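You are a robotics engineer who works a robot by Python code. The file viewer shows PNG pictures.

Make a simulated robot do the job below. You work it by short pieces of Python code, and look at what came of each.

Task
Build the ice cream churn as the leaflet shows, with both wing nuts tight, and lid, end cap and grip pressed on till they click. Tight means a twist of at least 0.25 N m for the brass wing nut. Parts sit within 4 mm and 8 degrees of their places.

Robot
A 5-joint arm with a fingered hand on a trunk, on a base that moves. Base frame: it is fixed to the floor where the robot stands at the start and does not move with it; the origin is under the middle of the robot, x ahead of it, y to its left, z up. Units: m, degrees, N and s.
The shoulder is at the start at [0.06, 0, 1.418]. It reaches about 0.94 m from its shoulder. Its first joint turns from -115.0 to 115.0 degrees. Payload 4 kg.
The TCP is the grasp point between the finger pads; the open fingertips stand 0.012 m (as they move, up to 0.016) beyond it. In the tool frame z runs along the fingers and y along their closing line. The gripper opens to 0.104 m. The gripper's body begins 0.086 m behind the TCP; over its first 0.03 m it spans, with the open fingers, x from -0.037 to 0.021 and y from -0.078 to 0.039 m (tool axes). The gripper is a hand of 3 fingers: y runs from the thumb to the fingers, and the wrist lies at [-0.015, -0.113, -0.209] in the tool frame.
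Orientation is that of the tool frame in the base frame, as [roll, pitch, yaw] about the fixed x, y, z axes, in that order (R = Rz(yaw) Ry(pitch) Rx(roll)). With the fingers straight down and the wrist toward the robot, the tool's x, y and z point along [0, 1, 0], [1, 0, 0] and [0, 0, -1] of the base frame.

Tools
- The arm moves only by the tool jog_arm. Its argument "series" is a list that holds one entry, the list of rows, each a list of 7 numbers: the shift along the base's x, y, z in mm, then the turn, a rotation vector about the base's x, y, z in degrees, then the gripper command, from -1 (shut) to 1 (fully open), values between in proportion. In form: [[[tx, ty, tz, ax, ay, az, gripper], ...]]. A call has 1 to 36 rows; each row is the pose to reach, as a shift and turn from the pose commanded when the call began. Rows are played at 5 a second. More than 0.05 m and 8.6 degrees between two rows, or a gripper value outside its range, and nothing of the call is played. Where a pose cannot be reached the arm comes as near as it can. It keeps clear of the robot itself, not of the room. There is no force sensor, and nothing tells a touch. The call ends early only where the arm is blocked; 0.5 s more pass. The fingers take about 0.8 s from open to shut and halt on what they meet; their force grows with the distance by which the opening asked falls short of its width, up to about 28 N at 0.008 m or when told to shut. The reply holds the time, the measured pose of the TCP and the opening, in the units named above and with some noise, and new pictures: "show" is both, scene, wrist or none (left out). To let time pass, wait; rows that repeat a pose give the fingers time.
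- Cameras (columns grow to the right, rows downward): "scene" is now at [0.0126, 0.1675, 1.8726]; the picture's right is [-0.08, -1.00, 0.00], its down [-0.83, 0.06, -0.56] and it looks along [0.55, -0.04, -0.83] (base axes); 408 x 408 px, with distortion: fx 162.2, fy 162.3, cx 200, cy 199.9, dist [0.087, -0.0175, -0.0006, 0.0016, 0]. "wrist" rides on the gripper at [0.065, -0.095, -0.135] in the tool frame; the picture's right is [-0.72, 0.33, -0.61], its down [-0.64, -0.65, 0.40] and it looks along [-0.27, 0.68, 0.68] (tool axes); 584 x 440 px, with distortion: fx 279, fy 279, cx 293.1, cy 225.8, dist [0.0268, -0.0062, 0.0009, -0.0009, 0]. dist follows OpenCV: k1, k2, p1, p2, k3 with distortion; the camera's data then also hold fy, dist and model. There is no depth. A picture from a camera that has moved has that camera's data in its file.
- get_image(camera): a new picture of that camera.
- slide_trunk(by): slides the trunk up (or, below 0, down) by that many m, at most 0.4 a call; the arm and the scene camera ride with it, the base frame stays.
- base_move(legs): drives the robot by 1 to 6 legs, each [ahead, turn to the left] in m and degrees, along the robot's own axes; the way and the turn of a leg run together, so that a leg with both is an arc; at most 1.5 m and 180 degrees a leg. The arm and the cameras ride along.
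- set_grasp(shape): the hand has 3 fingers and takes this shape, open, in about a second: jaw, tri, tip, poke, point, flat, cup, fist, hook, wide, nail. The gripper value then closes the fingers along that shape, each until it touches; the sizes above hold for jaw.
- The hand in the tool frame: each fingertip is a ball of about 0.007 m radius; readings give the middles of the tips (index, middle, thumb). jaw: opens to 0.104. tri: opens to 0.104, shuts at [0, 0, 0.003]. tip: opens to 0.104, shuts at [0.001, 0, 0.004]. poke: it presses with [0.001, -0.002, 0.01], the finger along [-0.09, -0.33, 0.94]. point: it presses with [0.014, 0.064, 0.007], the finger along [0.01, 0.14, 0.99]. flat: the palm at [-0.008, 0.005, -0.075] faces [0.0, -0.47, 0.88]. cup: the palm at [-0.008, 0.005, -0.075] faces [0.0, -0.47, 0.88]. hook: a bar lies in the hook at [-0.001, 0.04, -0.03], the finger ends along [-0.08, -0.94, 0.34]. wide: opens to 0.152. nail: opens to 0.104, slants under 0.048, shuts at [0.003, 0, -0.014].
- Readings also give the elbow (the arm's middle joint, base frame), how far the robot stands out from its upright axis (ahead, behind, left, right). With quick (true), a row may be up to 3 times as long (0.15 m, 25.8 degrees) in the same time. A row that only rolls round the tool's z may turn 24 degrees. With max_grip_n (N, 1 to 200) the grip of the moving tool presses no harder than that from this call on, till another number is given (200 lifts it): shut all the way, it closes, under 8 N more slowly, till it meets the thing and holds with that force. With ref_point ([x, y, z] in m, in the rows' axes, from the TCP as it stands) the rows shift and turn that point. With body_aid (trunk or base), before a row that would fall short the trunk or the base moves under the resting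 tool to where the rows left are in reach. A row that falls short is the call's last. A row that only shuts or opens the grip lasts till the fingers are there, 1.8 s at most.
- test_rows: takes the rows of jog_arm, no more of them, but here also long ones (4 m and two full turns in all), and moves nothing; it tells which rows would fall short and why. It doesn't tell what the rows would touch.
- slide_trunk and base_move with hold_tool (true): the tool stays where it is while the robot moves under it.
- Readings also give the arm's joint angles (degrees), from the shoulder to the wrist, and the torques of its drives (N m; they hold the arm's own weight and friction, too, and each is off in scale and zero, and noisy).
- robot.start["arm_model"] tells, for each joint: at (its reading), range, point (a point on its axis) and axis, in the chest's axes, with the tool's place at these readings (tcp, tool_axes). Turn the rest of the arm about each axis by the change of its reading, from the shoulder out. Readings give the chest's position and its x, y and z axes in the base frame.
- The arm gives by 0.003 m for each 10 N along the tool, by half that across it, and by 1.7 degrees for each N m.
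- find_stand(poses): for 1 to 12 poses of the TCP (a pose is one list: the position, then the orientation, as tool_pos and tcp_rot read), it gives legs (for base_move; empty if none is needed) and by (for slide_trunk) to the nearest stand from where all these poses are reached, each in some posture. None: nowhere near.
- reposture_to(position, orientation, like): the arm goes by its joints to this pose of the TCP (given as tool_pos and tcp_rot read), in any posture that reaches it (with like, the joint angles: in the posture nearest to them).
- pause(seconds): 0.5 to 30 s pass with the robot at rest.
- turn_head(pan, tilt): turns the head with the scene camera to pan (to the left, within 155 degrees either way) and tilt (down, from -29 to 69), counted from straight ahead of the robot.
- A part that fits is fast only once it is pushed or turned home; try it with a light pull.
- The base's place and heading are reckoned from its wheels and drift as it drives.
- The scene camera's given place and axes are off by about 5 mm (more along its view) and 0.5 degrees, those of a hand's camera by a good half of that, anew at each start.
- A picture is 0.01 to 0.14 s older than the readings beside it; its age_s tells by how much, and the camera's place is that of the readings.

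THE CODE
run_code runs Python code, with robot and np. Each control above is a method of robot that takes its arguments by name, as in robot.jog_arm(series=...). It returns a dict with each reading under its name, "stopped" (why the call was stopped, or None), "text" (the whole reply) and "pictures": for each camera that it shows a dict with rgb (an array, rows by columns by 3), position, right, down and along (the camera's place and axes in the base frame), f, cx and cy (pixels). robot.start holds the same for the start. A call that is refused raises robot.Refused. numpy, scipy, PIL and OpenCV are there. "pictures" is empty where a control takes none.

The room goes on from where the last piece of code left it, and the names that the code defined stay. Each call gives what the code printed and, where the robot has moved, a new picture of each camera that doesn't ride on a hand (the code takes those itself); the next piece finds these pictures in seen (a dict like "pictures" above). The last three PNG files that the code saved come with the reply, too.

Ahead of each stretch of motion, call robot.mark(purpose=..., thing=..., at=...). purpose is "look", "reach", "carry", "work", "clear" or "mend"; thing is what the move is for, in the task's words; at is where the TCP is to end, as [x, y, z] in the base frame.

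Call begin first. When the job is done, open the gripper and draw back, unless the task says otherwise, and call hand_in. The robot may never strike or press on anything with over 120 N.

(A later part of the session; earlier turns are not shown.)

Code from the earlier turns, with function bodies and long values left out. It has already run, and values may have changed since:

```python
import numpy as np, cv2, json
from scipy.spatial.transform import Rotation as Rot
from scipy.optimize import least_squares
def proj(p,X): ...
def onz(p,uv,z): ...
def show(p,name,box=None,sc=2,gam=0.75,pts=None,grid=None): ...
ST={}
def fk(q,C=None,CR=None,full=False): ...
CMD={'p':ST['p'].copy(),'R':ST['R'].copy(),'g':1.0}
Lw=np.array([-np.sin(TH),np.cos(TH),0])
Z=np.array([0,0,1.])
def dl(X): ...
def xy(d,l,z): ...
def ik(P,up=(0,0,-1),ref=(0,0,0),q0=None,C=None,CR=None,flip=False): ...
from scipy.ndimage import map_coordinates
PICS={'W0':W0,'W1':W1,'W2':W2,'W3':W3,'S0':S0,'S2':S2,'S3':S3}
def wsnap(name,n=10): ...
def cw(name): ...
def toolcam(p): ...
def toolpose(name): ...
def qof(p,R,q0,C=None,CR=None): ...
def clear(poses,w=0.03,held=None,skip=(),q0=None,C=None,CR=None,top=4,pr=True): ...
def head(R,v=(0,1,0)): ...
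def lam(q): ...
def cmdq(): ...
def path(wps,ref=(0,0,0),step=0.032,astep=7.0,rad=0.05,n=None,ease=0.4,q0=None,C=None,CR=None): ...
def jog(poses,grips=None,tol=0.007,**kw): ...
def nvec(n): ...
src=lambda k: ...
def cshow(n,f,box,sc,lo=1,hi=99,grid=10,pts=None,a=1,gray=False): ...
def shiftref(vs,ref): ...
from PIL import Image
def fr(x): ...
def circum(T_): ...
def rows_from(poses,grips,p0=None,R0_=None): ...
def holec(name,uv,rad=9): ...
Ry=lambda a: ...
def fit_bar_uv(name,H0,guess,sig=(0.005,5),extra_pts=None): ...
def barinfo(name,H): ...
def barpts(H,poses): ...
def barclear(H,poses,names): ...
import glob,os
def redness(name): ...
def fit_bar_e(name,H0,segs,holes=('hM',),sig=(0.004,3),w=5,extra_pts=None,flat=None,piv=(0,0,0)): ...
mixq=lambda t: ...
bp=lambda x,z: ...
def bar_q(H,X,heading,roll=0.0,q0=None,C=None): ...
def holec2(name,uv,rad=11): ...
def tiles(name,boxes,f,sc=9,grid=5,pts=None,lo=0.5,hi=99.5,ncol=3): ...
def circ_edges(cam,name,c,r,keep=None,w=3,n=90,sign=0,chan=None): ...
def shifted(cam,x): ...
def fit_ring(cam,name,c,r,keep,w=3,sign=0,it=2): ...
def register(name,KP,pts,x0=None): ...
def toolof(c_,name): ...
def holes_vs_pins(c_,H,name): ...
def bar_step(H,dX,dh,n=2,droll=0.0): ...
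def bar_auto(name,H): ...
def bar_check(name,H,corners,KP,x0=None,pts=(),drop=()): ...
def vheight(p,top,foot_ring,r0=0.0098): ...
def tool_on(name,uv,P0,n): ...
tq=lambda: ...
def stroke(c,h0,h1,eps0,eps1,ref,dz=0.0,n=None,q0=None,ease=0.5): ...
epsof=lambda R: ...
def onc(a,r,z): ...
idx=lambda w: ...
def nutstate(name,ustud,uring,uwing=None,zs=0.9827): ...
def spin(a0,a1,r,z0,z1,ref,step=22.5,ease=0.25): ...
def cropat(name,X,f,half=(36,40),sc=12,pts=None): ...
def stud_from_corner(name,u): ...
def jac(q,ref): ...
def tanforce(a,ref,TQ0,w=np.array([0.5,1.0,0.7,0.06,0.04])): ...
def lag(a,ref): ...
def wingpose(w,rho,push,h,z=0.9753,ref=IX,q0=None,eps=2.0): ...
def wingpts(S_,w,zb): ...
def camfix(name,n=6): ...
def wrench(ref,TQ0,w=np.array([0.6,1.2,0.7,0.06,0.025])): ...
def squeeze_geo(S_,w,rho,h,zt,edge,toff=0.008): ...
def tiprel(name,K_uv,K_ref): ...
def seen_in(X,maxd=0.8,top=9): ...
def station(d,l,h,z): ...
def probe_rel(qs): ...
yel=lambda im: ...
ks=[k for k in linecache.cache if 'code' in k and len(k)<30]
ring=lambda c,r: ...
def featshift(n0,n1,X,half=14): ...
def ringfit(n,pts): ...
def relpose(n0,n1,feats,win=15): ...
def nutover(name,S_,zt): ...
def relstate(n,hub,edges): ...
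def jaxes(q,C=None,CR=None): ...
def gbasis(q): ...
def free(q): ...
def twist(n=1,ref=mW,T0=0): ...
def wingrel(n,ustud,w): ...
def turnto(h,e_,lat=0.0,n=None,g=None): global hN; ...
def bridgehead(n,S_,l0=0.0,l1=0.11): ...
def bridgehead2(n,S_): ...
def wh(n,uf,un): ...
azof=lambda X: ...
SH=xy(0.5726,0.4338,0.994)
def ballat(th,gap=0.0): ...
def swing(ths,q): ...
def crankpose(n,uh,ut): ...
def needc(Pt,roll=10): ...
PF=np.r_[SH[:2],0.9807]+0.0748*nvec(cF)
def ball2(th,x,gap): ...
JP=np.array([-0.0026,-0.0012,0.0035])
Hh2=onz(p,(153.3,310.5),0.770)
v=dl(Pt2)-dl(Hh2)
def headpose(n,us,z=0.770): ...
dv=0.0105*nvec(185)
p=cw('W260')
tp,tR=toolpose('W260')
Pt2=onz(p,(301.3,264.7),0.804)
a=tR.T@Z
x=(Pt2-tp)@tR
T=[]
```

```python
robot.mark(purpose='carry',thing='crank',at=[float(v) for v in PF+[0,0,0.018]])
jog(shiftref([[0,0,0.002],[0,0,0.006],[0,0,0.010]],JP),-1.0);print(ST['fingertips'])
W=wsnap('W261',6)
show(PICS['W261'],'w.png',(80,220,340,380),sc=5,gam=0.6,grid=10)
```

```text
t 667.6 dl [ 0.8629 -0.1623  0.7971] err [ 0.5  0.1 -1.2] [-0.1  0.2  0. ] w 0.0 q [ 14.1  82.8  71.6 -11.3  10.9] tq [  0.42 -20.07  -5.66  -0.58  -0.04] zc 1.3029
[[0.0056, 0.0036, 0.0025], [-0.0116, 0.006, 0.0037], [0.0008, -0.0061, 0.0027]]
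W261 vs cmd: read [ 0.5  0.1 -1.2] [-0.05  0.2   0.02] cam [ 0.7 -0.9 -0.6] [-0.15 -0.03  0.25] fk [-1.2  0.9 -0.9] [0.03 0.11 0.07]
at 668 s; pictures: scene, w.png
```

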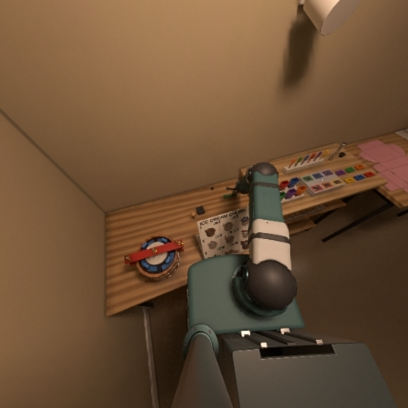

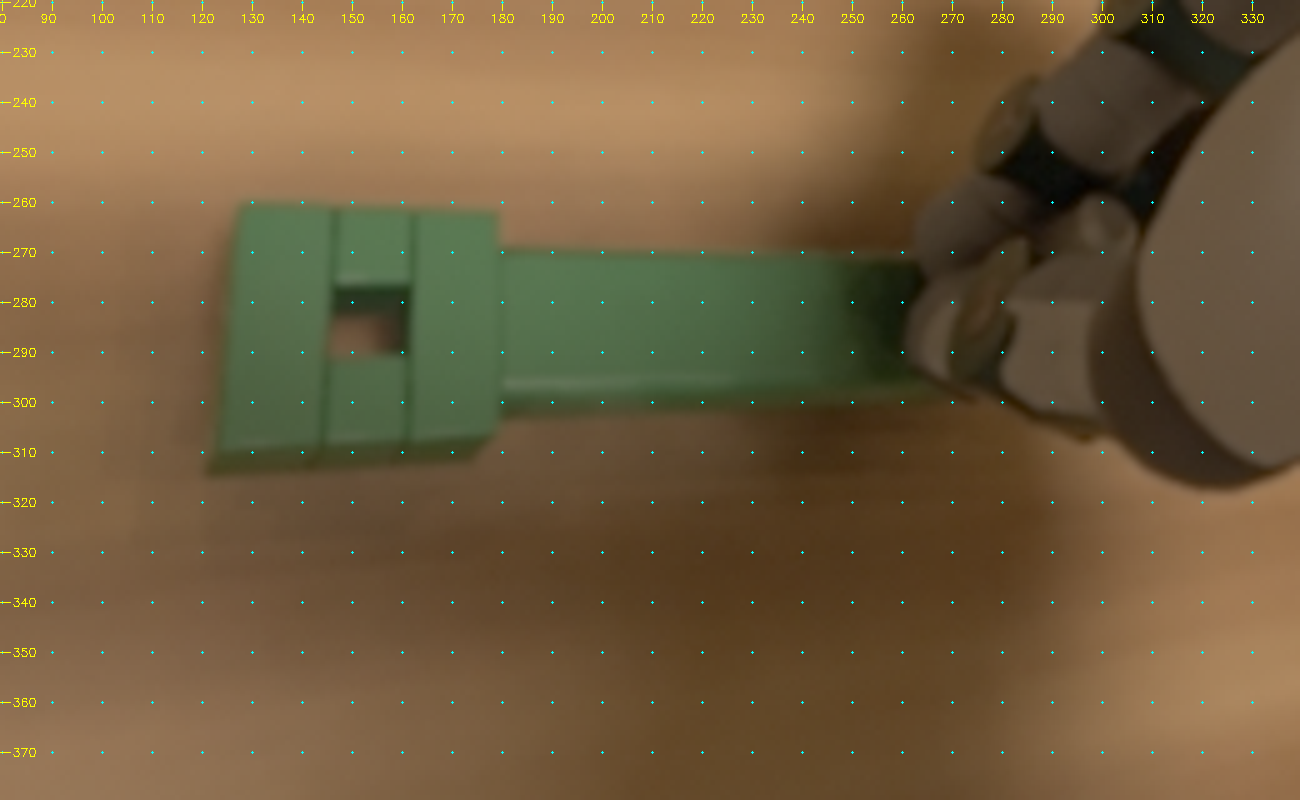

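```python
def crank_edges(t=0.010,hw=0.013,aw=0.0088,hh=0.0035):
    E=[((-hw,hw,0),(hw,hw,0),'s'),((-hw,-hw,-t),(hw-0.002,-hw,-t),'s'),((0.016,aw,0),(0.06,aw,0),'s'),((0.016,-aw,-t),(0.058,-aw,-t),'s'),((-hw,-hw,-t*.5),(-hw,hw,-t*.2),'s'),((hw,hw,0),(hw,aw+0.0005,0),'s'),
       ((-hh,hh,0),(hh,hh,0),'d'),((-hh,hh,-t),(hh-0.002,hh,-t),'d'),((-hh,-hh,0),(hh,-hh,0),'s'),((hh,-hh,0),(hh,hh,0),'d'),((-hh,-hh,0),(-hh,0,0),'s')]
    return E
def fit_crank(name,X0,upin,shape=None,pinh=0.034,it=4,pr=True):
    "pose (rotvec, origin) of the crank in the tool frame"
    cam=toolcam(PICS[name]);im=PICS[name]['rgb'].astype(float);Gs=np.log(im[...,1]+4)-np.log(im[...,0]+4);Gd=np.log(im[...,1]+4);x=np.array(X0,float);E=crank_edges(**(shape or {}))
    tr=lambda x,P:Rot.from_rotvec(x[:3]).apply(P)+x[3:]
    for k in range(it):
        Pm=[];Ue=[];Nn=[]
        for a,b,kind in E:
            a=np.array(a);b=np.array(b);L=np.linalg.norm(b-a);ts=np.linspace(0.15,0.85,max(3,int(L/0.0015)));P=a+ts[:,None]*(b-a);U=proj(cam,tr(x,P));tt=U[-1]-U[0];tt/=np.linalg.norm(tt);nn=np.array([-tt[1],tt[0]]);w=3 if k==0 else 1.8;s=np.arange(-w,w,0.1)
            for P_,u in zip(P,U):
                pr_=sum(map_coordinates(Gs if kind=='s' else Gd,(u+j*tt)[::-1,None]+nn[::-1,None]*s,order=3,mode='nearest',prefilter=False) for j in(-1,0,1));g=np.abs(np.gradient(pr_));j=np.argmax(g)
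                if 1<j<len(s)-2: Pm.append(P_);Ue.append(u+nn*s[j]);Nn.append(nn)
        Pm,Ue,Nn=map(np.array,(Pm,Ue,Nn))
        f=lambda x:np.r_[((proj(cam,tr(x,Pm))-Ue)*Nn).sum(1)/0.3,(proj(cam,tr(x,[[0.075,0,pinh]]))-upin)/0.12]
        s_=least_squares(f,x,loss='soft_l1',x_scale=[1,1,1,.05,.05,.05]);x=s_.x
    fit_crank.pts=np.vstack([Ue,proj(cam,tr(x,[[0.075,0,pinh],[0,0,0]]))]);tp,tR=toolpose(name);Rw=tR@Rot.from_rotvec(x[:3]).as_matrix()
    if pr: print(name,'hole',dl(tp+tR@x[3:]).round(4),'heading %.1f pitch %.1f roll %.1f'%(head(Rw,(1,0,0)),np.degrees(np.arcsin(Rw[2,0])),np.degrees(np.arcsin(Rw[2,1]))),'res %.2f'%(np.median(np.abs(s_.fun))*0.3),'tool',x[3:].round(4))
    return x
def x_from(name,uh,c_,z=0.770):
    tp,tR=toolpose(name);Rw=np.c_[nvec(c_),nvec(c_+90),Z];return np.r_[Rot.from_matrix(tR.T@Rw).as_rotvec(),(onz(cw(name),uh,z)-tp)@tR]
XC_={}
for n,uh,c_,z,up in(('W256',(136.3,321.5),-87.6,0.770,(266,291.5)),('W258',(159,302.3),-84.6,0.770,(305.3,265.7)),('W259',(153.3,310.5),-82,0.770,(301.3,264.7)),('W260',(153.5,284.5),-92.6,0.770,(301.3,263.7)),('W261',(153.7,283.7),-92.9,0.780,(301.3,263.3))):
    XC_[n]=fit_crank(n,x_from(n,uh,c_,z),up)
cshow('W261','a.png',(110,245,320,325),7,lo=0.3,hi=97,grid=10,pts=fit_crank.pts)
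```

```text
W256 hole [ 0.8623 -0.0784  0.7675] heading -87.9 pitch 0.7 roll 2.5 res 0.30 tool [ 0.0485 -0.0472  0.0681]
W258 hole [ 0.8647 -0.0853  0.7679] heading -85.3 pitch 2.5 roll 6.0 res 0.31 tool [ 0.0484 -0.0445  0.0263]
W259 hole [ 0.8638 -0.0906  0.7691] heading -82.0 pitch 0.0 roll 5.3 res 0.30 tool [ 0.048  -0.0497  0.0251]
W260 hole [ 0.8687 -0.0922  0.7688] heading -90.7 pitch -5.1 roll 6.5 res 0.30 tool [ 0.0564 -0.0385  0.0259]
W261 hole [ 0.869  -0.0929  0.7789] heading -92.2 pitch -2.3 roll 0.5 res 0.31 tool [ 0.0569 -0.0379  0.0256]
at 668 s; pictures: a.png
```

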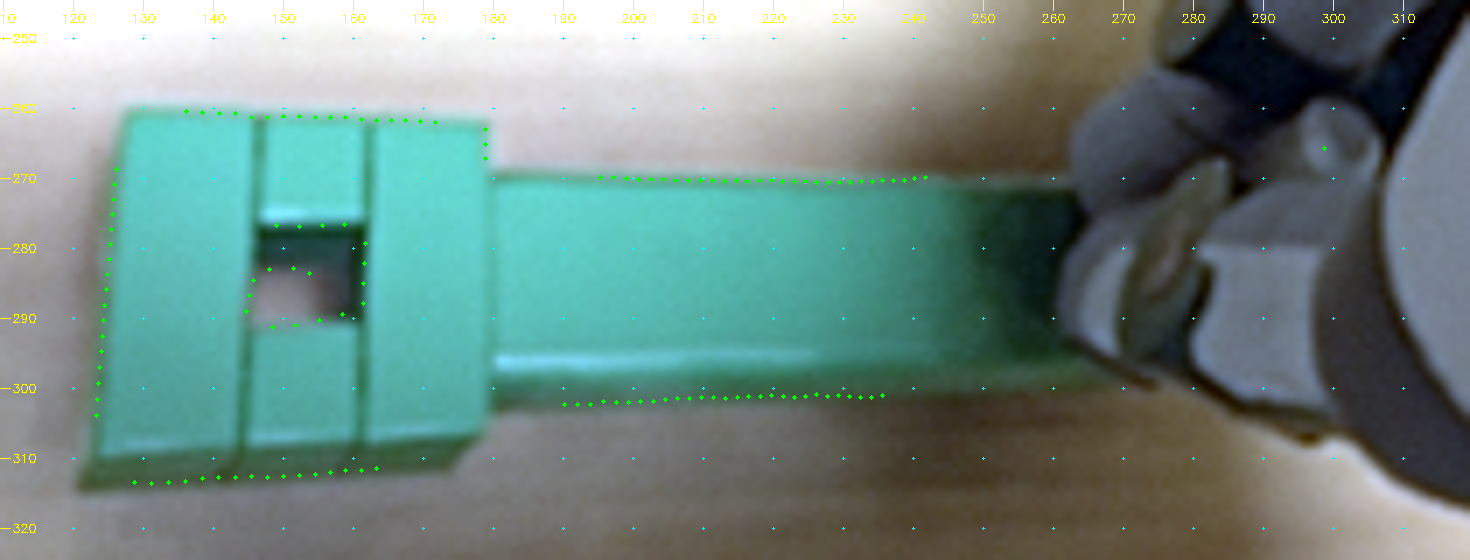

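```python
def edgepts(name,x,shape):
    cam=toolcam(PICS[name]);im=PICS[name]['rgb'].astype(float);Gs=np.log(im[...,1]+4)-np.log(im[...,0]+4);Gd=np.log(im[...,1]+4);out=[]
    for i,(a,b,kind) in enumerate(crank_edges(*shape)):
        if i in(4,10): continue
        a=np.array(a);b=np.array(b);ts=np.linspace(0.2,0.8,max(3,int(np.linalg.norm(b-a)/0.002)));U=proj(cam,Rot.from_rotvec(x[:3]).apply(a+ts[:,None]*(b-a))+x[3:]);tt=U[-1]-U[0];tt/=np.linalg.norm(tt);nn=np.array([-tt[1],tt[0]]);s=np.arange(-2.2,2.2,0.1)
        for t_,u in zip(ts,U):
            pr_=sum(map_coordinates(Gs if kind=='s' else Gd,(u+j*tt)[::-1,None]+nn[::-1,None]*s,order=3,mode='nearest',prefilter=False) for j in(-1,0,1));g=np.gradient(pr_);g=np.abs(g) if i not in(6,7,9) else g*({6:-1,7:1,9:1}[i]*np.sign(nn[1] if i<9 else nn[0]));j=np.argmax(g)
            if 1<j<len(s)-2: out.append((i,t_,*(u+nn*s[j]),*nn))
    return np.array(out)
def eres(name,x,shape,D):
    E=np.array([(a,b) for a,b,k in crank_edges(*shape)]);i=D[:,0].astype(int);P=E[i,0]+D[:,1:2]*(E[i,1]-E[i,0]);return ((proj(toolcam(PICS[name]),Rot.from_rotvec(x[:3]).apply(P)+x[3:])-D[:,2:4])*D[:,4:6]).sum(1)
def flatx(name,v):
    tp,tR=toolpose(name);Rw=np.c_[nvec(v[3]),nvec(v[3]+90),Z];return np.r_[Rot.from_matrix(tR.T@Rw).as_rotvec(),(xy(*v[:3])-tp)@tR]
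REF={'W256':((0.8615,-0.0783,0.77,-87.7),(266,291.5)),'W258':((0.8644,-0.085,0.77,-84.6),(305.3,265.7))}
V=np.r_[REF['W256'][0],REF['W258'][0],0.010,0.013,0.0088,0.0035,0.075,0.034]
for it in range(3):
    D={n:edgepts(n,flatx(n,V[4*i:4*i+4]),V[8:12]) for i,n in enumerate(REF)}
    def f(V):
        o=[(V[2]-0.770)/0.001,(V[6]-0.770)/0.001,(V[12]-0.075)/0.0005]
        for i,n in enumerate(REF): x=flatx(n,V[4*i:4*i+4]);o+=list(eres(n,x,V[8:12],D[n])/0.25)+list((proj(toolcam(PICS[n]),Rot.from_rotvec(x[:3]).apply([V[12],0,V[13]])+x[3:])-REF[n][1])/0.25)
        return np.array(o)
    s=least_squares(f,V,x_scale=[1e-3]*3+[1]+[1e-3]*3+[1]+[1e-3]*6,loss='huber',f_scale=3);V=s.x
print(V.round(4),np.median(np.abs(s.fun)))
SHP=V[8:12];PINV=np.array([V[12],0,V[13]]);BIAS={}
for i,n in enumerate(REF):
    r_=eres(n,flatx(n,V[4*i:4*i+4]),SHP,D[n]);print(n,{k:round(float(r_[D[n][:,0]==k].mean()),2) for k in set(D[n][:,0].astype(int).tolist())})
def fit_crank(name,x,upin,prior=None,pr=True):
    for it in range(3):
        D=edgepts(name,x,SHP)
        f=lambda x:np.r_[eres(name,x,SHP,D)/0.35,(proj(toolcam(PICS[name]),Rot.from_rotvec(x[:3]).apply(PINV)+x[3:])-upin)/0.25,[] if prior is None else (Rot.from_rotvec(x[:3]).apply([PINV[0],0,0.0145])+x[3:]-prior)/0.0006]
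        s=least_squares(f,x,x_scale=[1,1,1,.05,.05,.05]);x=s.x
    tp,tR=toolpose(name);Rw=tR@Rot.from_rotvec(x[:3]).as_matrix();fit_crank.pts=D[:,2:4]
    if pr: print(name,'hole',dl(tp+tR@x[3:]).round(4),'heading %.1f pitch %.1f roll %.1f'%(head(Rw,(1,0,0)),np.degrees(np.arcsin(Rw[2,0])),np.degrees(np.arcsin(Rw[2,1]))),'res %.2f'%(np.median(np.abs(s.fun))*0.35),'tool',x[3:].round(4),'grip',(Rot.from_rotvec(x[:3]).apply([PINV[0],0,0.0145])+x[3:]).round(4))
    return x
for n,uh,c_,z,up in(('W256',(136.3,321.5),-87.6,0.770,(266,291.5)),('W258',(159,302.3),-84.6,0.770,(305.3,265.7)),('W259',(153.3,310.5),-82,0.770,(301.3,264.7)),('W260',(153.5,284.5),-92.6,0.770,(301.3,263.7)),('W261',(153.7,283.7),-92.9,0.780,(301.3,263.3))):
    XC_[n]=fit_crank(n,x_from(n,uh,c_,z),up)
```

```text
[  0.8619  -0.0784   0.7701 -87.7821   0.865   -0.0857   0.7689 -85.005    0.0094   0.0127   0.0084   0.0037   0.0745   0.0359] 1.1275802472303402
W256 {0: 0.03, 1: 0.14, 2: 0.19, 3: -0.25, 5: -0.11, 6: -0.09, 7: -0.41, 8: -0.26, 9: -0.26}
W258 {0: 0.19, 1: 0.09, 2: -0.17, 3: 0.17, 5: 0.08, 6: -0.09, 7: -0.28, 8: -0.65, 9: 0.2}
W256 hole [ 0.8623 -0.0785  0.7684] heading -89.0 pitch 5.9 roll -0.1 res 0.22 tool [ 0.0485 -0.0472  0.0672] grip [-0.0063 -0.0034  0.0382]
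W258 hole [ 0.8649 -0.0856  0.7691] heading -85.0 pitch 0.2 roll 0.9 res 0.29 tool [ 0.0483 -0.0441  0.0251] grip [-0.0056  0.0048  0.0037]
W259 hole [ 0.864  -0.0907  0.7701] heading -82.0 pitch -0.3 roll 0.1 res 0.20 tool [ 0.0482 -0.0495  0.0241] grip [-0.0027  0.0029  0.0036]
W260 hole [ 0.8686 -0.0923  0.7707] heading -91.2 pitch -3.6 roll 0.8 res 0.39 tool [ 0.0564 -0.0386  0.024 ] grip [-0.0029  0.0054  0.007 ]
W261 hole [ 0.8677 -0.0925  0.7828] heading -91.5 pitch -4.7 roll -0.8 res 0.20 tool [ 0.0569 -0.0391  0.0217] grip [-0.0028  0.005   0.0061]
at 668 s; pictures: none, as the robot has not moved
```

```python
GP=np.array([-0.0027,0.003,0.0033])
for n,up in(('W259',(301.3,264.7)),('W260',(301.3,263.7)),('W261',(301.3,263.3))): XC_[n]=fit_crank(n,XC_[n],up,GP)
xc=XC_['W261'];Rk=Rot.from_rotvec(xc[:3]).as_matrix();upK=Rk[:,2];hb=xc[3:]-0.010*upK;print(upK,hb)
qf,e=ik(SH+[0,0,0.018],upK,hb,q0=[-72,45,100,68,-168]);print(qf,e,'crank heading',head(fk(qf)[1],Rk[:,0]))
HELD=np.array([np.r_[xc[3:]+Rk@[x_,0,-0.005],r_] for x_,r_ in((0,0.018),(0.025,0.011),(0.045,0.011),(0.065,0.011),(0.078,0.012))])
c=CMD['p']+CMD['R']@JP;q0=cmdq();gf=fk(qf)[0]+fk(qf)[1]@JP
P=path([c+[0,0,0.07]+0.01*Lw,(xy(0.86,0.05,0.95),30,0),(xy(0.76,0.30,1.07),3,-70),(gf+xy(0.06,-0.02,0.035),lam(qf)+8,qf[4]+18),(gf+[0,0,0.012],lam(qf),qf[4]),(gf,lam(qf),qf[4])],ref=JP,rad=0.10,step=0.034,astep=7.5,ease=0.35)
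print(len(P));clear(P[2:],0.01,held=HELD,skip=('crankB',),top=6)
print(robot.test_rows(series=[rows_from(P[:36],[-1]*len(P[:36]))])['text'][:200])
print([round(np.degrees(np.arccos((R_@upK)[2]))) for p_,R_ in P])
```

```text
W259 hole [ 0.864  -0.0907  0.7701] heading -82.0 pitch -0.2 roll 0.1 res 0.20 tool [ 0.0482 -0.0495  0.0241] grip [-0.0027  0.0029  0.0035]
W260 hole [ 0.8688 -0.0922  0.77  ] heading -91.9 pitch -1.3 roll 1.0 res 0.40 tool [ 0.0565 -0.0385  0.0247] grip [-0.0027  0.0045  0.0047]
W261 hole [ 0.8679 -0.0924  0.7822] heading -92.0 pitch -2.9 roll -0.7 res 0.20 tool [ 0.057  -0.039   0.0223] grip [-0.0027  0.0043  0.0044]
[ 0.0794  0.0324 -0.9963] [ 0.0562 -0.0393  0.0323]
[ -72.7269   45.6318   99.5328   73.9181 -172.    ] 0.008311320303555685 crank heading 176.91539592267648
50
clear: [('shaft', 5, 47, [0.057, -0.039, 0.027]), ('collar', 28, 47, [0.057, -0.039, 0.027]), ('bridge', 36, 47, [0.057, -0.039, 0.027]), ('table', 42, 0, [0.057, -0.039, 0.027]), ('lid', 56, 47, [0.057, -0.039, 0.027]), ('leaflet', 67, 22, [0.057, -0.039, 0.027])]
every row is in reach
fingertips at the last pose, as now bent (base frame): [[0.711, 0.191, 1.07], [0.72, 0.204, 1.064], [0.722, 0.19, 1.074]]
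[3, 3, 3, 3, 3, 3, 4, 5, 5, 6, 7, 8, 10, 12, 14, 17, 20, 22, 25, 28, 30, 32, 34, 35, 37, 38, 39, 39, 39, 39, 39, 38, 37, 36, 34, 32, 30, 28, 26, 24, 21, 19, 16, 14, 11, 9, 6, 4, 1, 0]
at 668 s; pictures: scene
```

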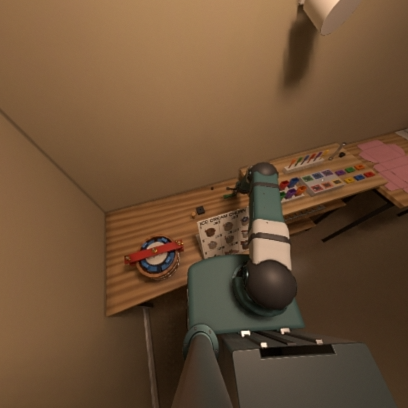

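```python
def retime(P,step=0.036,astep=8.2,ease=0.15,q0=None):
    "resample dense poses evenly by the rows' limits"
    q=cmdq() if q0 is None else q0;Q=[q]
    for p_,R_ in P: q=qof(p_,R_,q);Q.append(q)
    Q=np.array(Q);F=[fk(x) for x in Q];S=np.r_[0,np.cumsum([max(np.linalg.norm(a[0]-b[0])/step,np.degrees(Rot.from_matrix(a[1]@b[1].T).magnitude())/astep) for a,b in zip(F,F[1:])])]
    n=int(np.ceil(S[-1]+1.6));w=np.ones(n);w[:2]=[0.5,0.85];w[-3:]=[0.85,0.6,0.3];s=np.cumsum(w)/w.sum()*S[-1]
    while np.diff(np.r_[0,s]).max()>1.01: n+=1;w=np.ones(n);w[:2]=[0.5,0.85];w[-3:]=[0.85,0.6,0.3];s=np.cumsum(w)/w.sum()*S[-1]
    return [fk(np.array([np.interp(t,S,Q[:,j]) for j in range(5)])) for t in s]
upK=np.array([0.10,0.010,-1]);upK/=np.linalg.norm(upK);hb=np.array([0.0567,-0.0388,0.0237])-0.010*upK
qf,e=ik(SH+[0,0,0.016],upK,hb,q0=[-72,45,100,68,-168]);print(qf,e,'crank heading',head(fk(qf)[1],Rk[:,0]));gf=fk(qf)[0]+fk(qf)[1]@JP
Pd=path([(c+[0,0,0.07]+0.01*Lw,36,6),(xy(0.86,0.05,0.95),28,-25),(xy(0.76,0.30,1.07),3,-85),(gf+xy(0.05,-0.015,0.04),lam(qf)+6,qf[4]+14),(gf+[0,0,0.012],lam(qf),qf[4]),(gf,lam(qf),qf[4])],ref=JP,rad=0.10,step=0.034,astep=7.5,ease=0,n=120)
P=retime(Pd,step=0.042);print(len(P));clear(P[2:],0.01,held=HELD,skip=('crankB',),top=6)
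print(robot.test_rows(series=[rows_from(P[:36],[-1]*len(P[:36]))])['text'][:100])
```

```text
[ -72.9137   45.3052  100.2364   72.4008 -170.6735] 7.827239886822963e-09 crank heading 176.05276770769788
37
clear: [('shaft', 4, 34, [0.057, -0.039, 0.027]), ('collar', 27, 34, [0.057, -0.039, 0.027]), ('bridge', 36, 34, [0.057, -0.039, 0.027]), ('lid', 56, 34, [0.057, -0.039, 0.027]), ('pack1', 70, 34, [0.003, -0.002, 0.024]), ('table', 72, 0, [0.057, -0.039, 0.027])]
every row is in reach
fingertips at the last pose, as now bent (base frame): [[0.599, 0.293, 1.046],
at 668 s; pictures: scene
```

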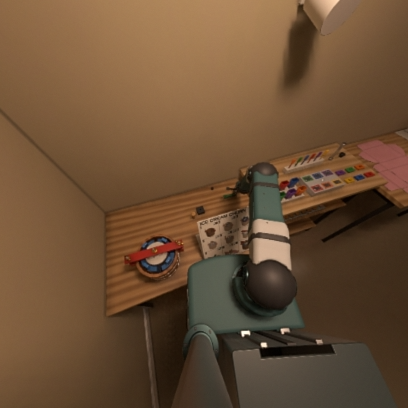

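```python
gf=gf+[0,0,0.004]
Pd=path([(c+[0,0,0.07]+0.01*Lw,36,6),(xy(0.86,0.05,0.95),28,-25),(xy(0.76,0.30,1.07),3,-85),(gf+xy(0.05,-0.015,0.04),lam(qf)+6,qf[4]+14),(gf+[0,0,0.012],lam(qf),qf[4]),(gf,lam(qf),qf[4])],ref=JP,rad=0.10,step=0.034,astep=7.5,ease=0,n=120)
P=retime(Pd,step=0.045,astep=8.3);print(len(P));clear(P[2:],0.01,held=HELD,skip=('crankB',),top=3)
jog(P,-1.0);print(ST['fingertips'])
W=wsnap('W262',12)
show(PICS['W262'],'w.png',sc=2,gam=0.7,pts=proj(cw('W262'),SH))
```

```text
36
clear: [('shaft', 8, 33, [0.057, -0.039, 0.027]), ('collar', 31, 33, [0.057, -0.039, 0.027]), ('bridge', 40, 33, [0.057, -0.039, 0.027])]
t 676.0 dl [0.5026 0.4414 1.0425] err [0.1 0.5 0.2] [ 0.  -0.2  0.1] w 0.0 q [ -73.    44.6  100.5   72.6 -170.6] tq [  0.39 -15.85  -4.6    0.4   -0.04] zc 1.3029
[[0.006, 0.0028, 0.0029], [-0.0116, 0.006, 0.0037], [0.0009, -0.0049, 0.0018]]
W262 vs cmd: read [0.1 0.5 0.2] [ 0.03 -0.19  0.08] cam [-1.  -0.4  1.6] [ 0.02 -0.19  0.02] fk [-0.1  0.9  0.5] [ 0.12 -0.2   0.03]
at 676 s; pictures: scene, w.png
```

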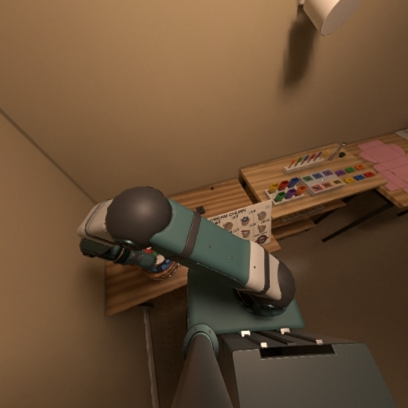

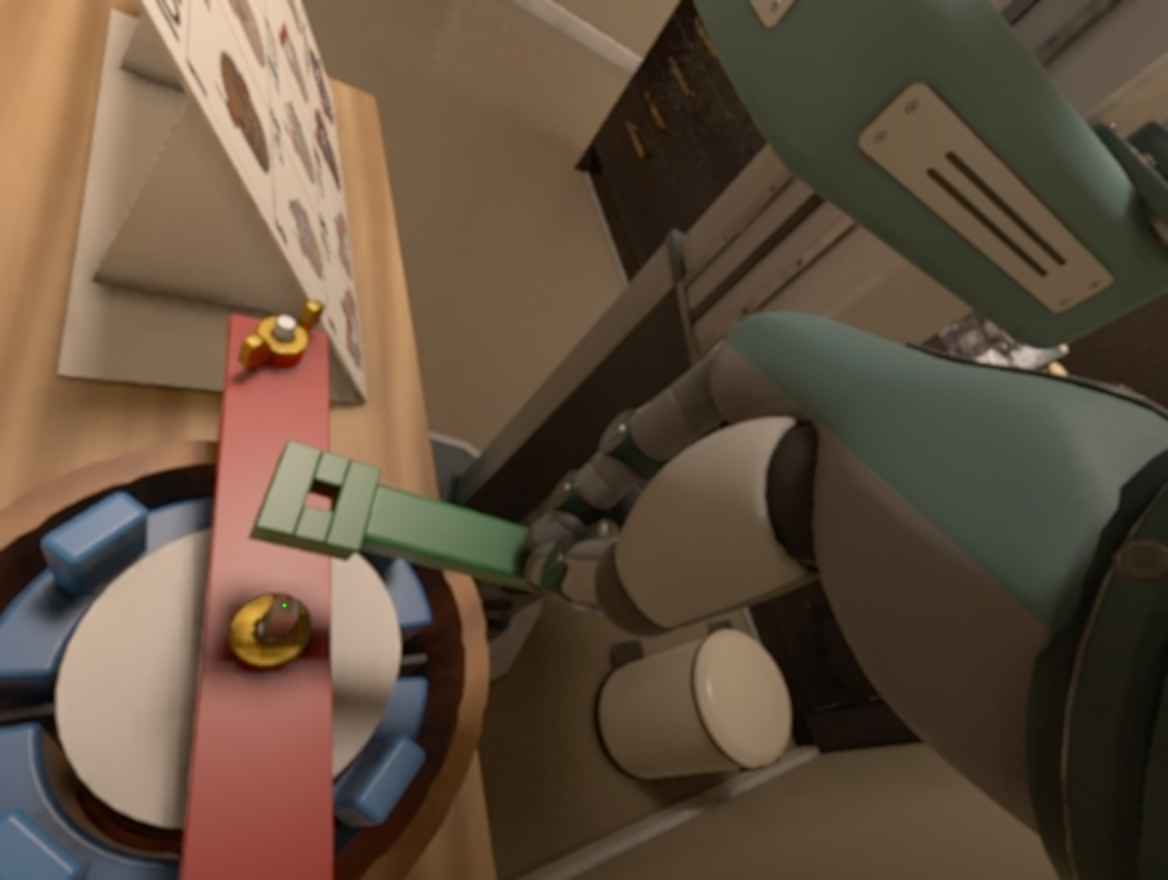

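```python
tiles('W262',[(120,212,200,290),(255,245,325,305),(108,290,162,340)],'a.png',sc=9,ncol=3);Image.open('a.png').save('b.png')
tp,tR=toolpose('W262');zt=(tp+tR@np.array([0.0567,-0.0388,0.0237]))[2];print(zt)
headpose('W262',[(144.3,220.7),(190.7,234.7),(128,263),(179,273.5)],zt)
```

```text
1.0257781093824552
W262 centre [0.5668 0.4113 1.0258] heading 162.6 [27.0, 26.2, 27.6, 26.8]
at 676 s; pictures: none, as the robot has not moved
```

View /workdir/runs/start0/a.png

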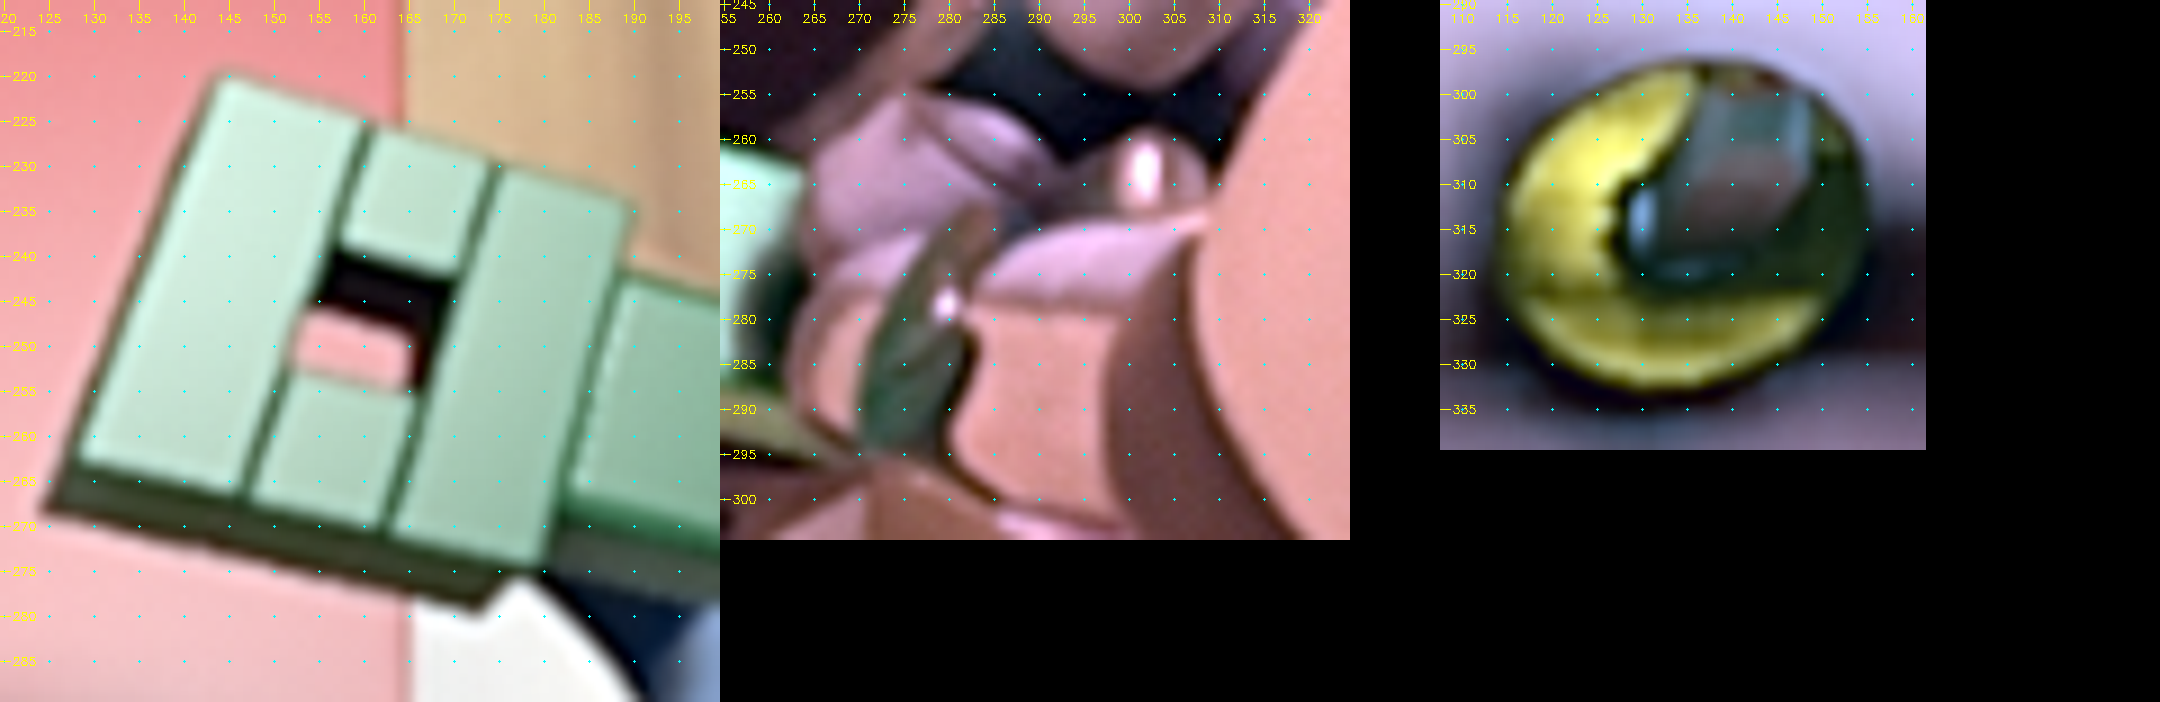

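```python
import inspect
W=wsnap('W263',10)
from PIL import Image
im=Image.fromarray(W['rgb'].astype(np.uint8)).resize((1168,880),Image.LANCZOS);im.save('w263big.png')
print(ST['fingertips'],ST['width'],ST['clock'])
```

```text
W263 vs cmd: read [0.1 0.5 0.2] [ 0.03 -0.19  0.08] cam [-1.  -0.4  1.6] [ 0.02 -0.19  0.02] fk [-0.1  0.9  0.5] [ 0.12 -0.2   0.03]
[[0.006, 0.0028, 0.0029], [-0.0116, 0.006, 0.0037], [0.0009, -0.0049, 0.0018]] 0.0 676.0
at 676 s; pictures: w263big.png
```

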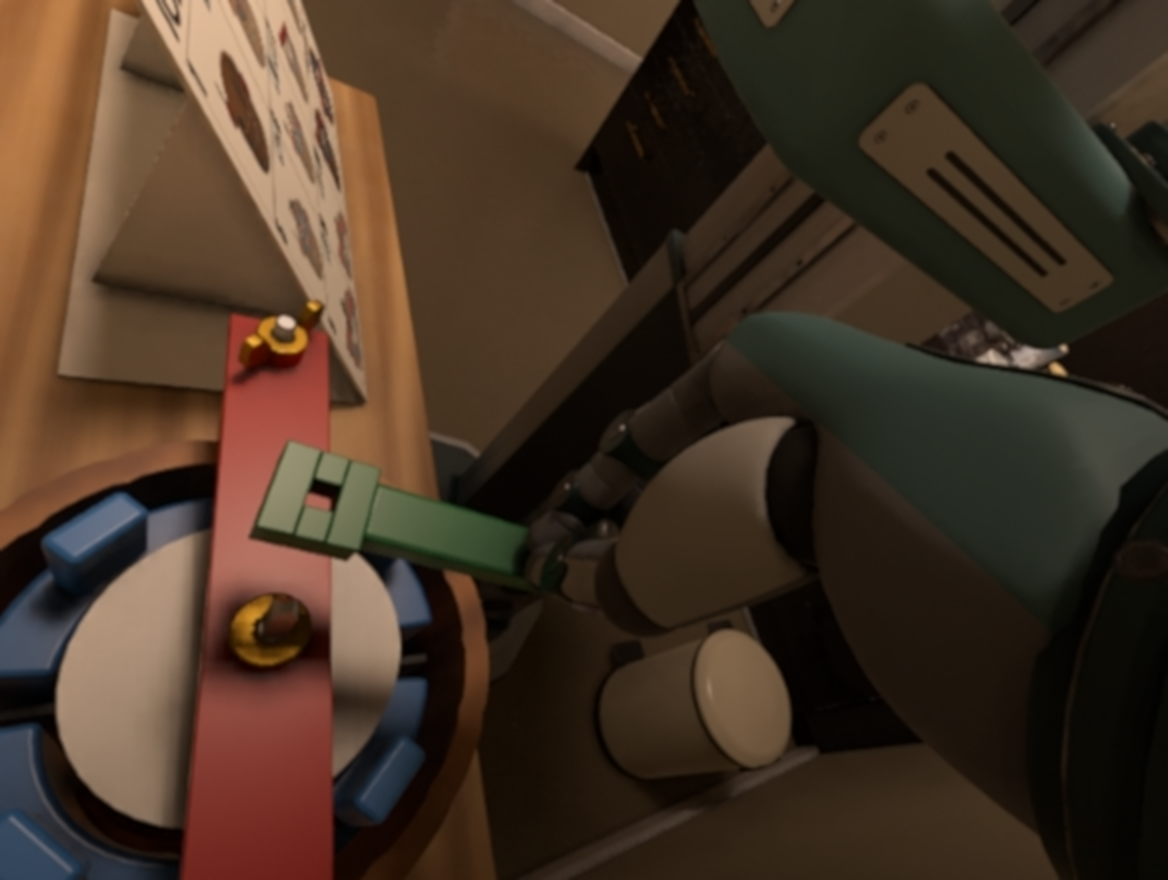

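```python
print(SHP if len(str(SHP))<1500 else type(SHP)); print(PINV,GP)
x0=x_from('W263',(161.5,247),162.6,1.028)
x=fit_crank('W263',x0,np.array([302,264.]),GP)
cshow('W263','a.png',(110,205,330,345),5,pts=fit_crank.pts)
x2=fit_crank('W263',x0,np.array([302,264.]),None)
```

```text
[0.0094 0.0127 0.0084 0.0037]
[0.0745 0.     0.0359] [-0.0027  0.003   0.0033]
W263 hole [0.5674 0.4126 1.0279] heading 163.8 pitch -1.4 roll 9.5 res 0.49 tool [ 0.0664 -0.02    0.0227] grip [-0.0018  0.007   0.0034]
W263 hole [0.5674 0.4136 1.03  ] heading 166.9 pitch -7.3 roll 9.1 res 0.51 tool [ 0.066  -0.0208  0.0206] grip [-0.0022  0.0103  0.0091]
at 676 s; pictures: a.png
```

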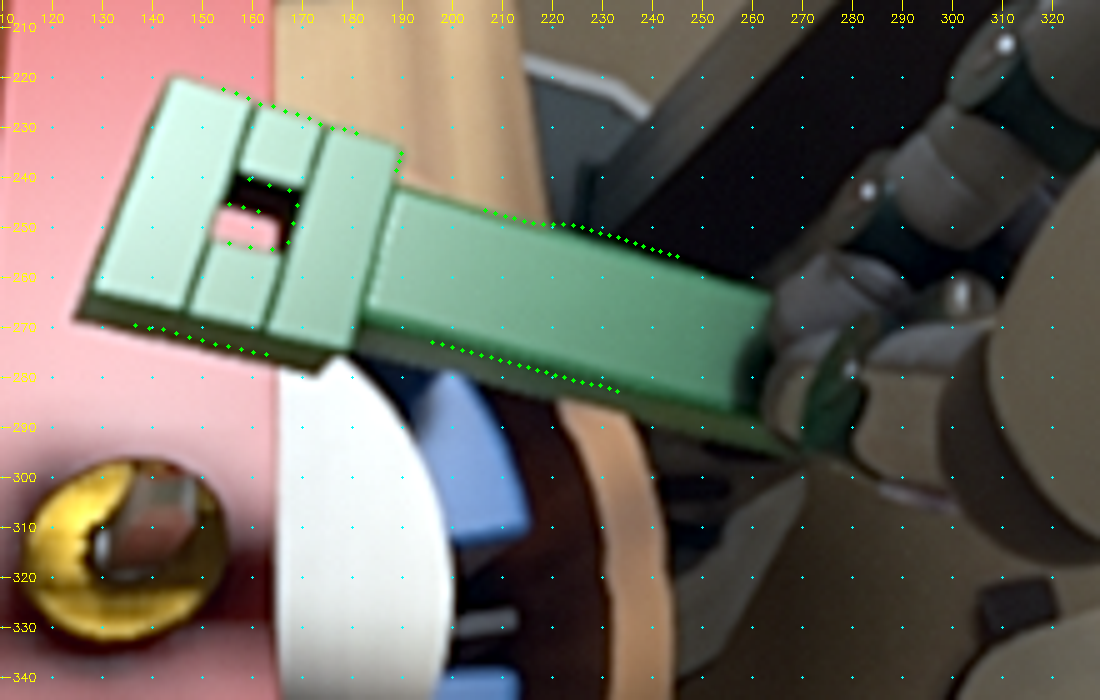

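```python
cshow('W263','a.png',(118,212,200,286),12,grid=5)
cshow('W263','b.png',(225,235,325,315),10,grid=5,lo=0.5,hi=97)
cshow('W263','c.png',(108,288,165,340),14,grid=5)
```

```text
at 676 s; pictures: a.png, b.png, c.png
```

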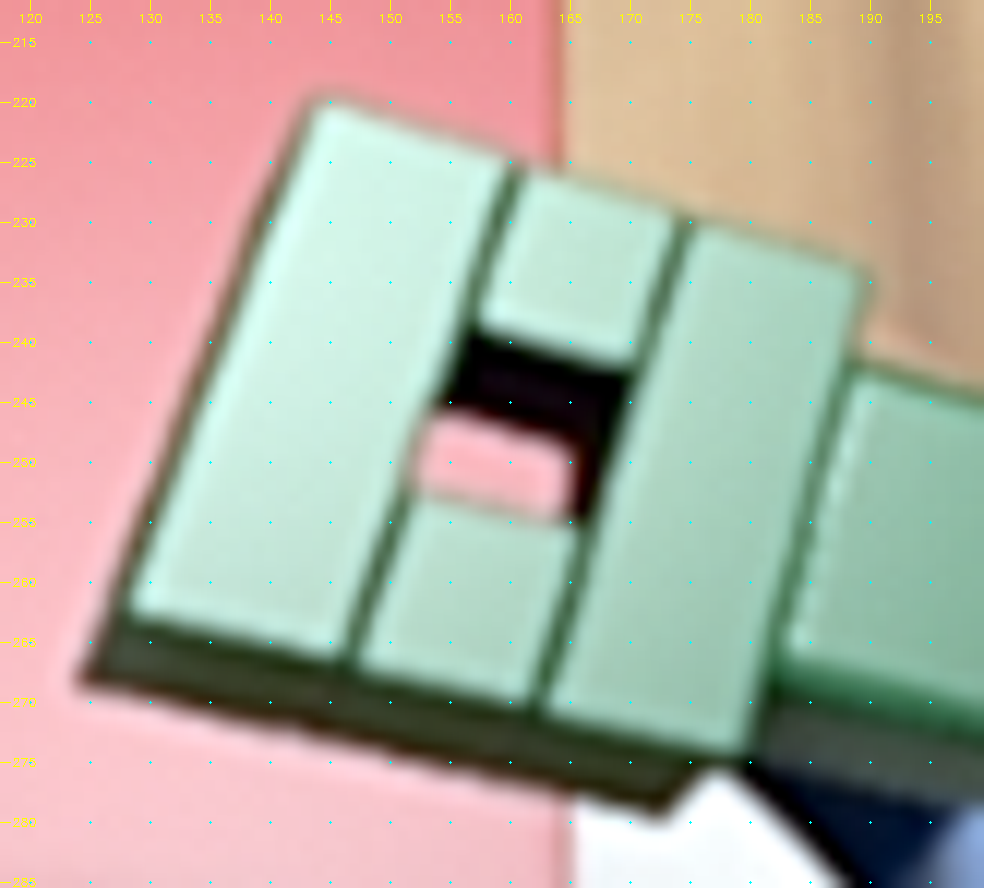

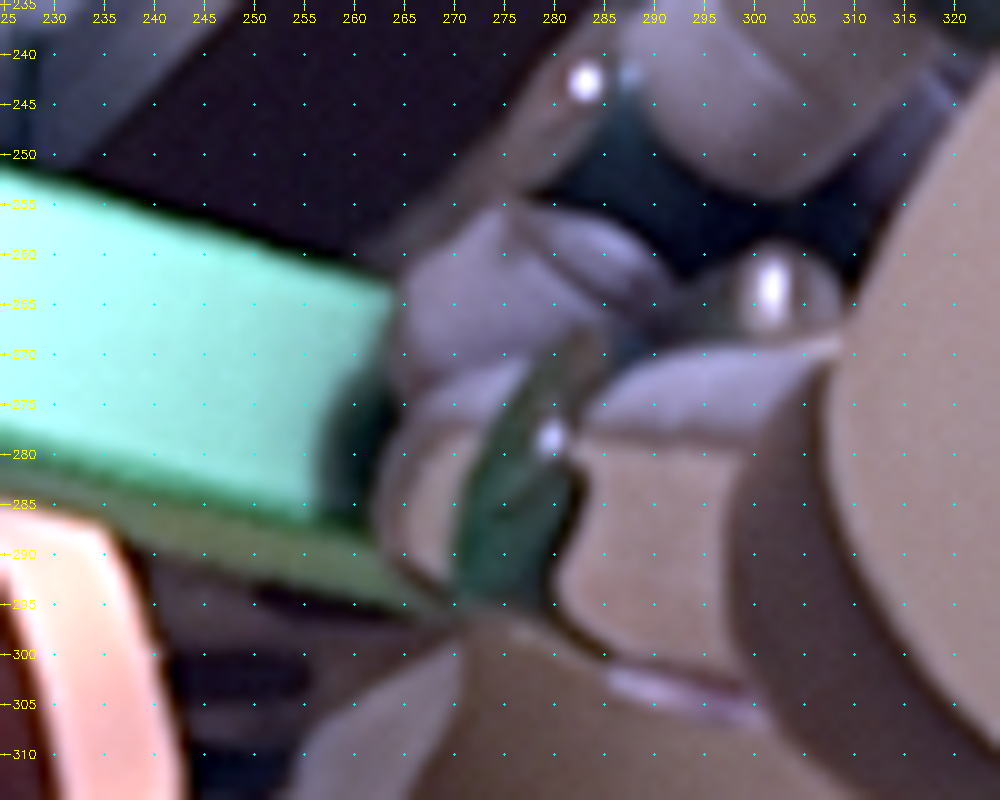

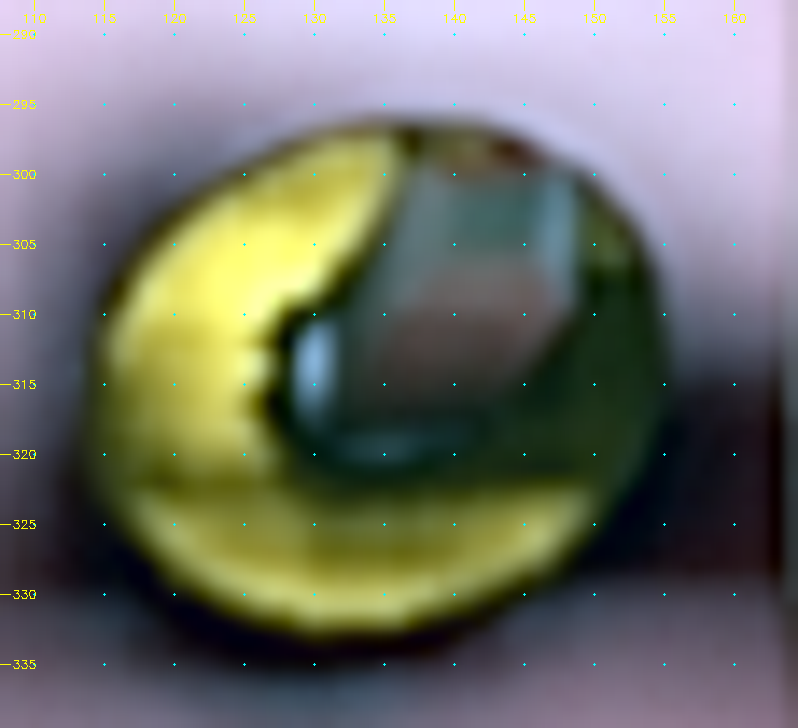

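```python
def fitpts(name,x,pts,lines,upin,prior=None,free_shape=False,pr=True,shape=None):
    cam=toolcam(PICS[name]);sh0=np.array(SHP if shape is None else shape,float)
    def f(z):
        R_=Rot.from_rotvec(z[:3]);t,hw,aw,hh=z[6:10];T=lambda P:proj(cam,R_.apply(np.array(P,float))+z[3:6]);out=[]
        m={'h':hw,'k':hh,'a':aw}
        for (sx,sy,sz,kx,ky),u in pts: out+=list((T((sx*m[kx],sy*m[ky],-sz*t))-u)/0.4)
        for (sy,sz),us in lines:
            a=T((0.015,sy*aw,-sz*t));b=T((0.07,sy*aw,-sz*t));n=np.array([-(b-a)[1],(b-a)[0]]);n/=np.linalg.norm(n)
            out+=[(np.array(u)-a)@n/0.5 for u in us]
        if upin is not None: out+=list((T(PINV)-upin)/0.8)
        if prior is not None: out+=list((R_.apply([PINV[0],0,0.0145])+z[3:6]-prior)/np.array([0.0015,0.0015,0.003]))
        out+=list((z[6:10]-sh0)/(np.array([3e-4,1.5e-4,3e-4,3e-4]) if free_shape else 1e-6))
        return np.array(out)
    s=least_squares(f,np.r_[x,sh0],x_scale=[1,1,1,.05,.05,.05,.01,.01,.01,.01]);z=s.x;x=z[:6];cov=np.linalg.inv(s.jac.T@s.jac)
    tp,tR=toolpose(name);Rw=tR@Rot.from_rotvec(x[:3]).as_matrix()
    if pr: print(name,'hole',dl(tp+tR@x[3:]).round(4),'heading %.1f pitch %.1f roll %.1f'%(head(Rw,(1,0,0)),np.degrees(np.arcsin(Rw[2,0])),np.degrees(np.arcsin(Rw[2,1]))),'rms %.2f'%np.sqrt(np.mean(s.fun**2)),'tool',x[3:].round(4),'grip',(Rot.from_rotvec(x[:3]).apply([PINV[0],0,0.0145])+x[3:]).round(4),'shape',z[6:].round(4),'sd deg',np.degrees(np.sqrt(np.diag(cov))[:3]).round(1),'mm',(1e3*np.sqrt(np.diag(cov))[3:6]).round(1))
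    fitpts.res=s.fun
    return x
pts263=[((-1,1,0,'h','h'),(143.3,218.7)),((1,1,0,'h','h'),(190.3,233.5)),((-1,-1,0,'h','h'),(127.3,262.7)),((1,-1,0,'h','h'),(180,274.7)),((-1,-1,1,'h','h'),(123.5,268.5)),((1,-1,1,'h','h'),(173,280.3)),
((-1,1,0,'k','h'),(160.5,224.5)),((-1,-1,0,'k','h'),(146.5,267.2)),((1,1,0,'k','h'),(174.7,228.8)),((1,-1,0,'k','h'),(162.3,271)),((-1,1,0,'k','k'),(156,238.7)),((1,1,0,'k','k'),(170.5,242.5)),((-1,-1,0,'k','k'),(151.7,252.5)),((1,-1,0,'k','k'),(166.5,255.7)),((1,1,1,'k','k'),(165,248.5))]
lines263=[((1,0),[(190,241.3),(225,250.5),(260,261.5)]),((-1,1),[(225,284.5),(268,297.5)])]
for up_,pr_,fs in [(np.array([302,264.]),GP,False),(np.array([302,264.]),GP,True),(np.array([302,264.]),None,True),(None,None,True),(None,GP,True)]:
    x=fitpts('W263',x0,pts263,lines263,up_,pr_,fs)
print(fitpts.res.round(1))
```

```text
W263 hole [0.5694 0.4163 1.0366] heading 163.9 pitch -6.3 roll 4.2 rms 1.83 tool [ 0.0665 -0.0241  0.0139] grip [-0.0025  0.0045  0.0009] shape [0.0094 0.0127 0.0084 0.0037] sd deg [0.5 0.5 0.8] mm [0.1 0.3 0.6]
W263 hole [0.5684 0.4142 1.0322] heading 163.6 pitch -5.6 roll 4.1 rms 1.35 tool [ 0.0666 -0.0219  0.0184] grip [-0.0024  0.0063  0.0044] shape [0.0099 0.0131 0.0092 0.004 ] sd deg [0.5 0.5 0.9] mm [0.1 0.4 0.9]
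W263 hole [0.5683 0.414  1.0317] heading 163.7 pitch -5.8 roll 4.1 rms 1.35 tool [ 0.0666 -0.0216  0.0189] grip [-0.0024  0.0067  0.0051] shape [0.0099 0.0132 0.0092 0.004 ] sd deg [0.5 0.5 0.9] mm [0.1 0.4 0.9]
W263 hole [0.5701 0.4177 1.0399] heading 163.4 pitch -5.1 roll 3.7 rms 1.04 tool [ 0.0665 -0.0256  0.0106] grip [-0.0024  0.0025 -0.0041] shape [0.0096 0.0125 0.0087 0.0038] sd deg [0.5 0.6 1.1] mm [0.1 0.8 1.7]
W263 hole [0.5698 0.417  1.0384] heading 163.5 pitch -5.3 roll 3.8 rms 1.05 tool [ 0.0665 -0.0249  0.0122] grip [-0.0024  0.0033 -0.0022] shape [0.0097 0.0127 0.0088 0.0038] sd deg [0.5 0.6 1.1] mm [0.1 0.7 1.4]
[-0.   0.3 -0.9  1.1 -0.1  0.2 -1.4  1.3 -1.  -0.3  1.2 -1.2 -0.  -0.3  0.3  0.4 -0.2  0.5  0.3  0.3 -0.1 -0.5  0.3  0.9  0.1 -2.5  1.1 -0.2  0.4
  0.4  2.  -1.4 -1.4 -1.9  3.   0.2  0.2 -1.8  1.1  0.   1.3  0.4]
at 676 s; pictures: none, as the robot has not moved
```

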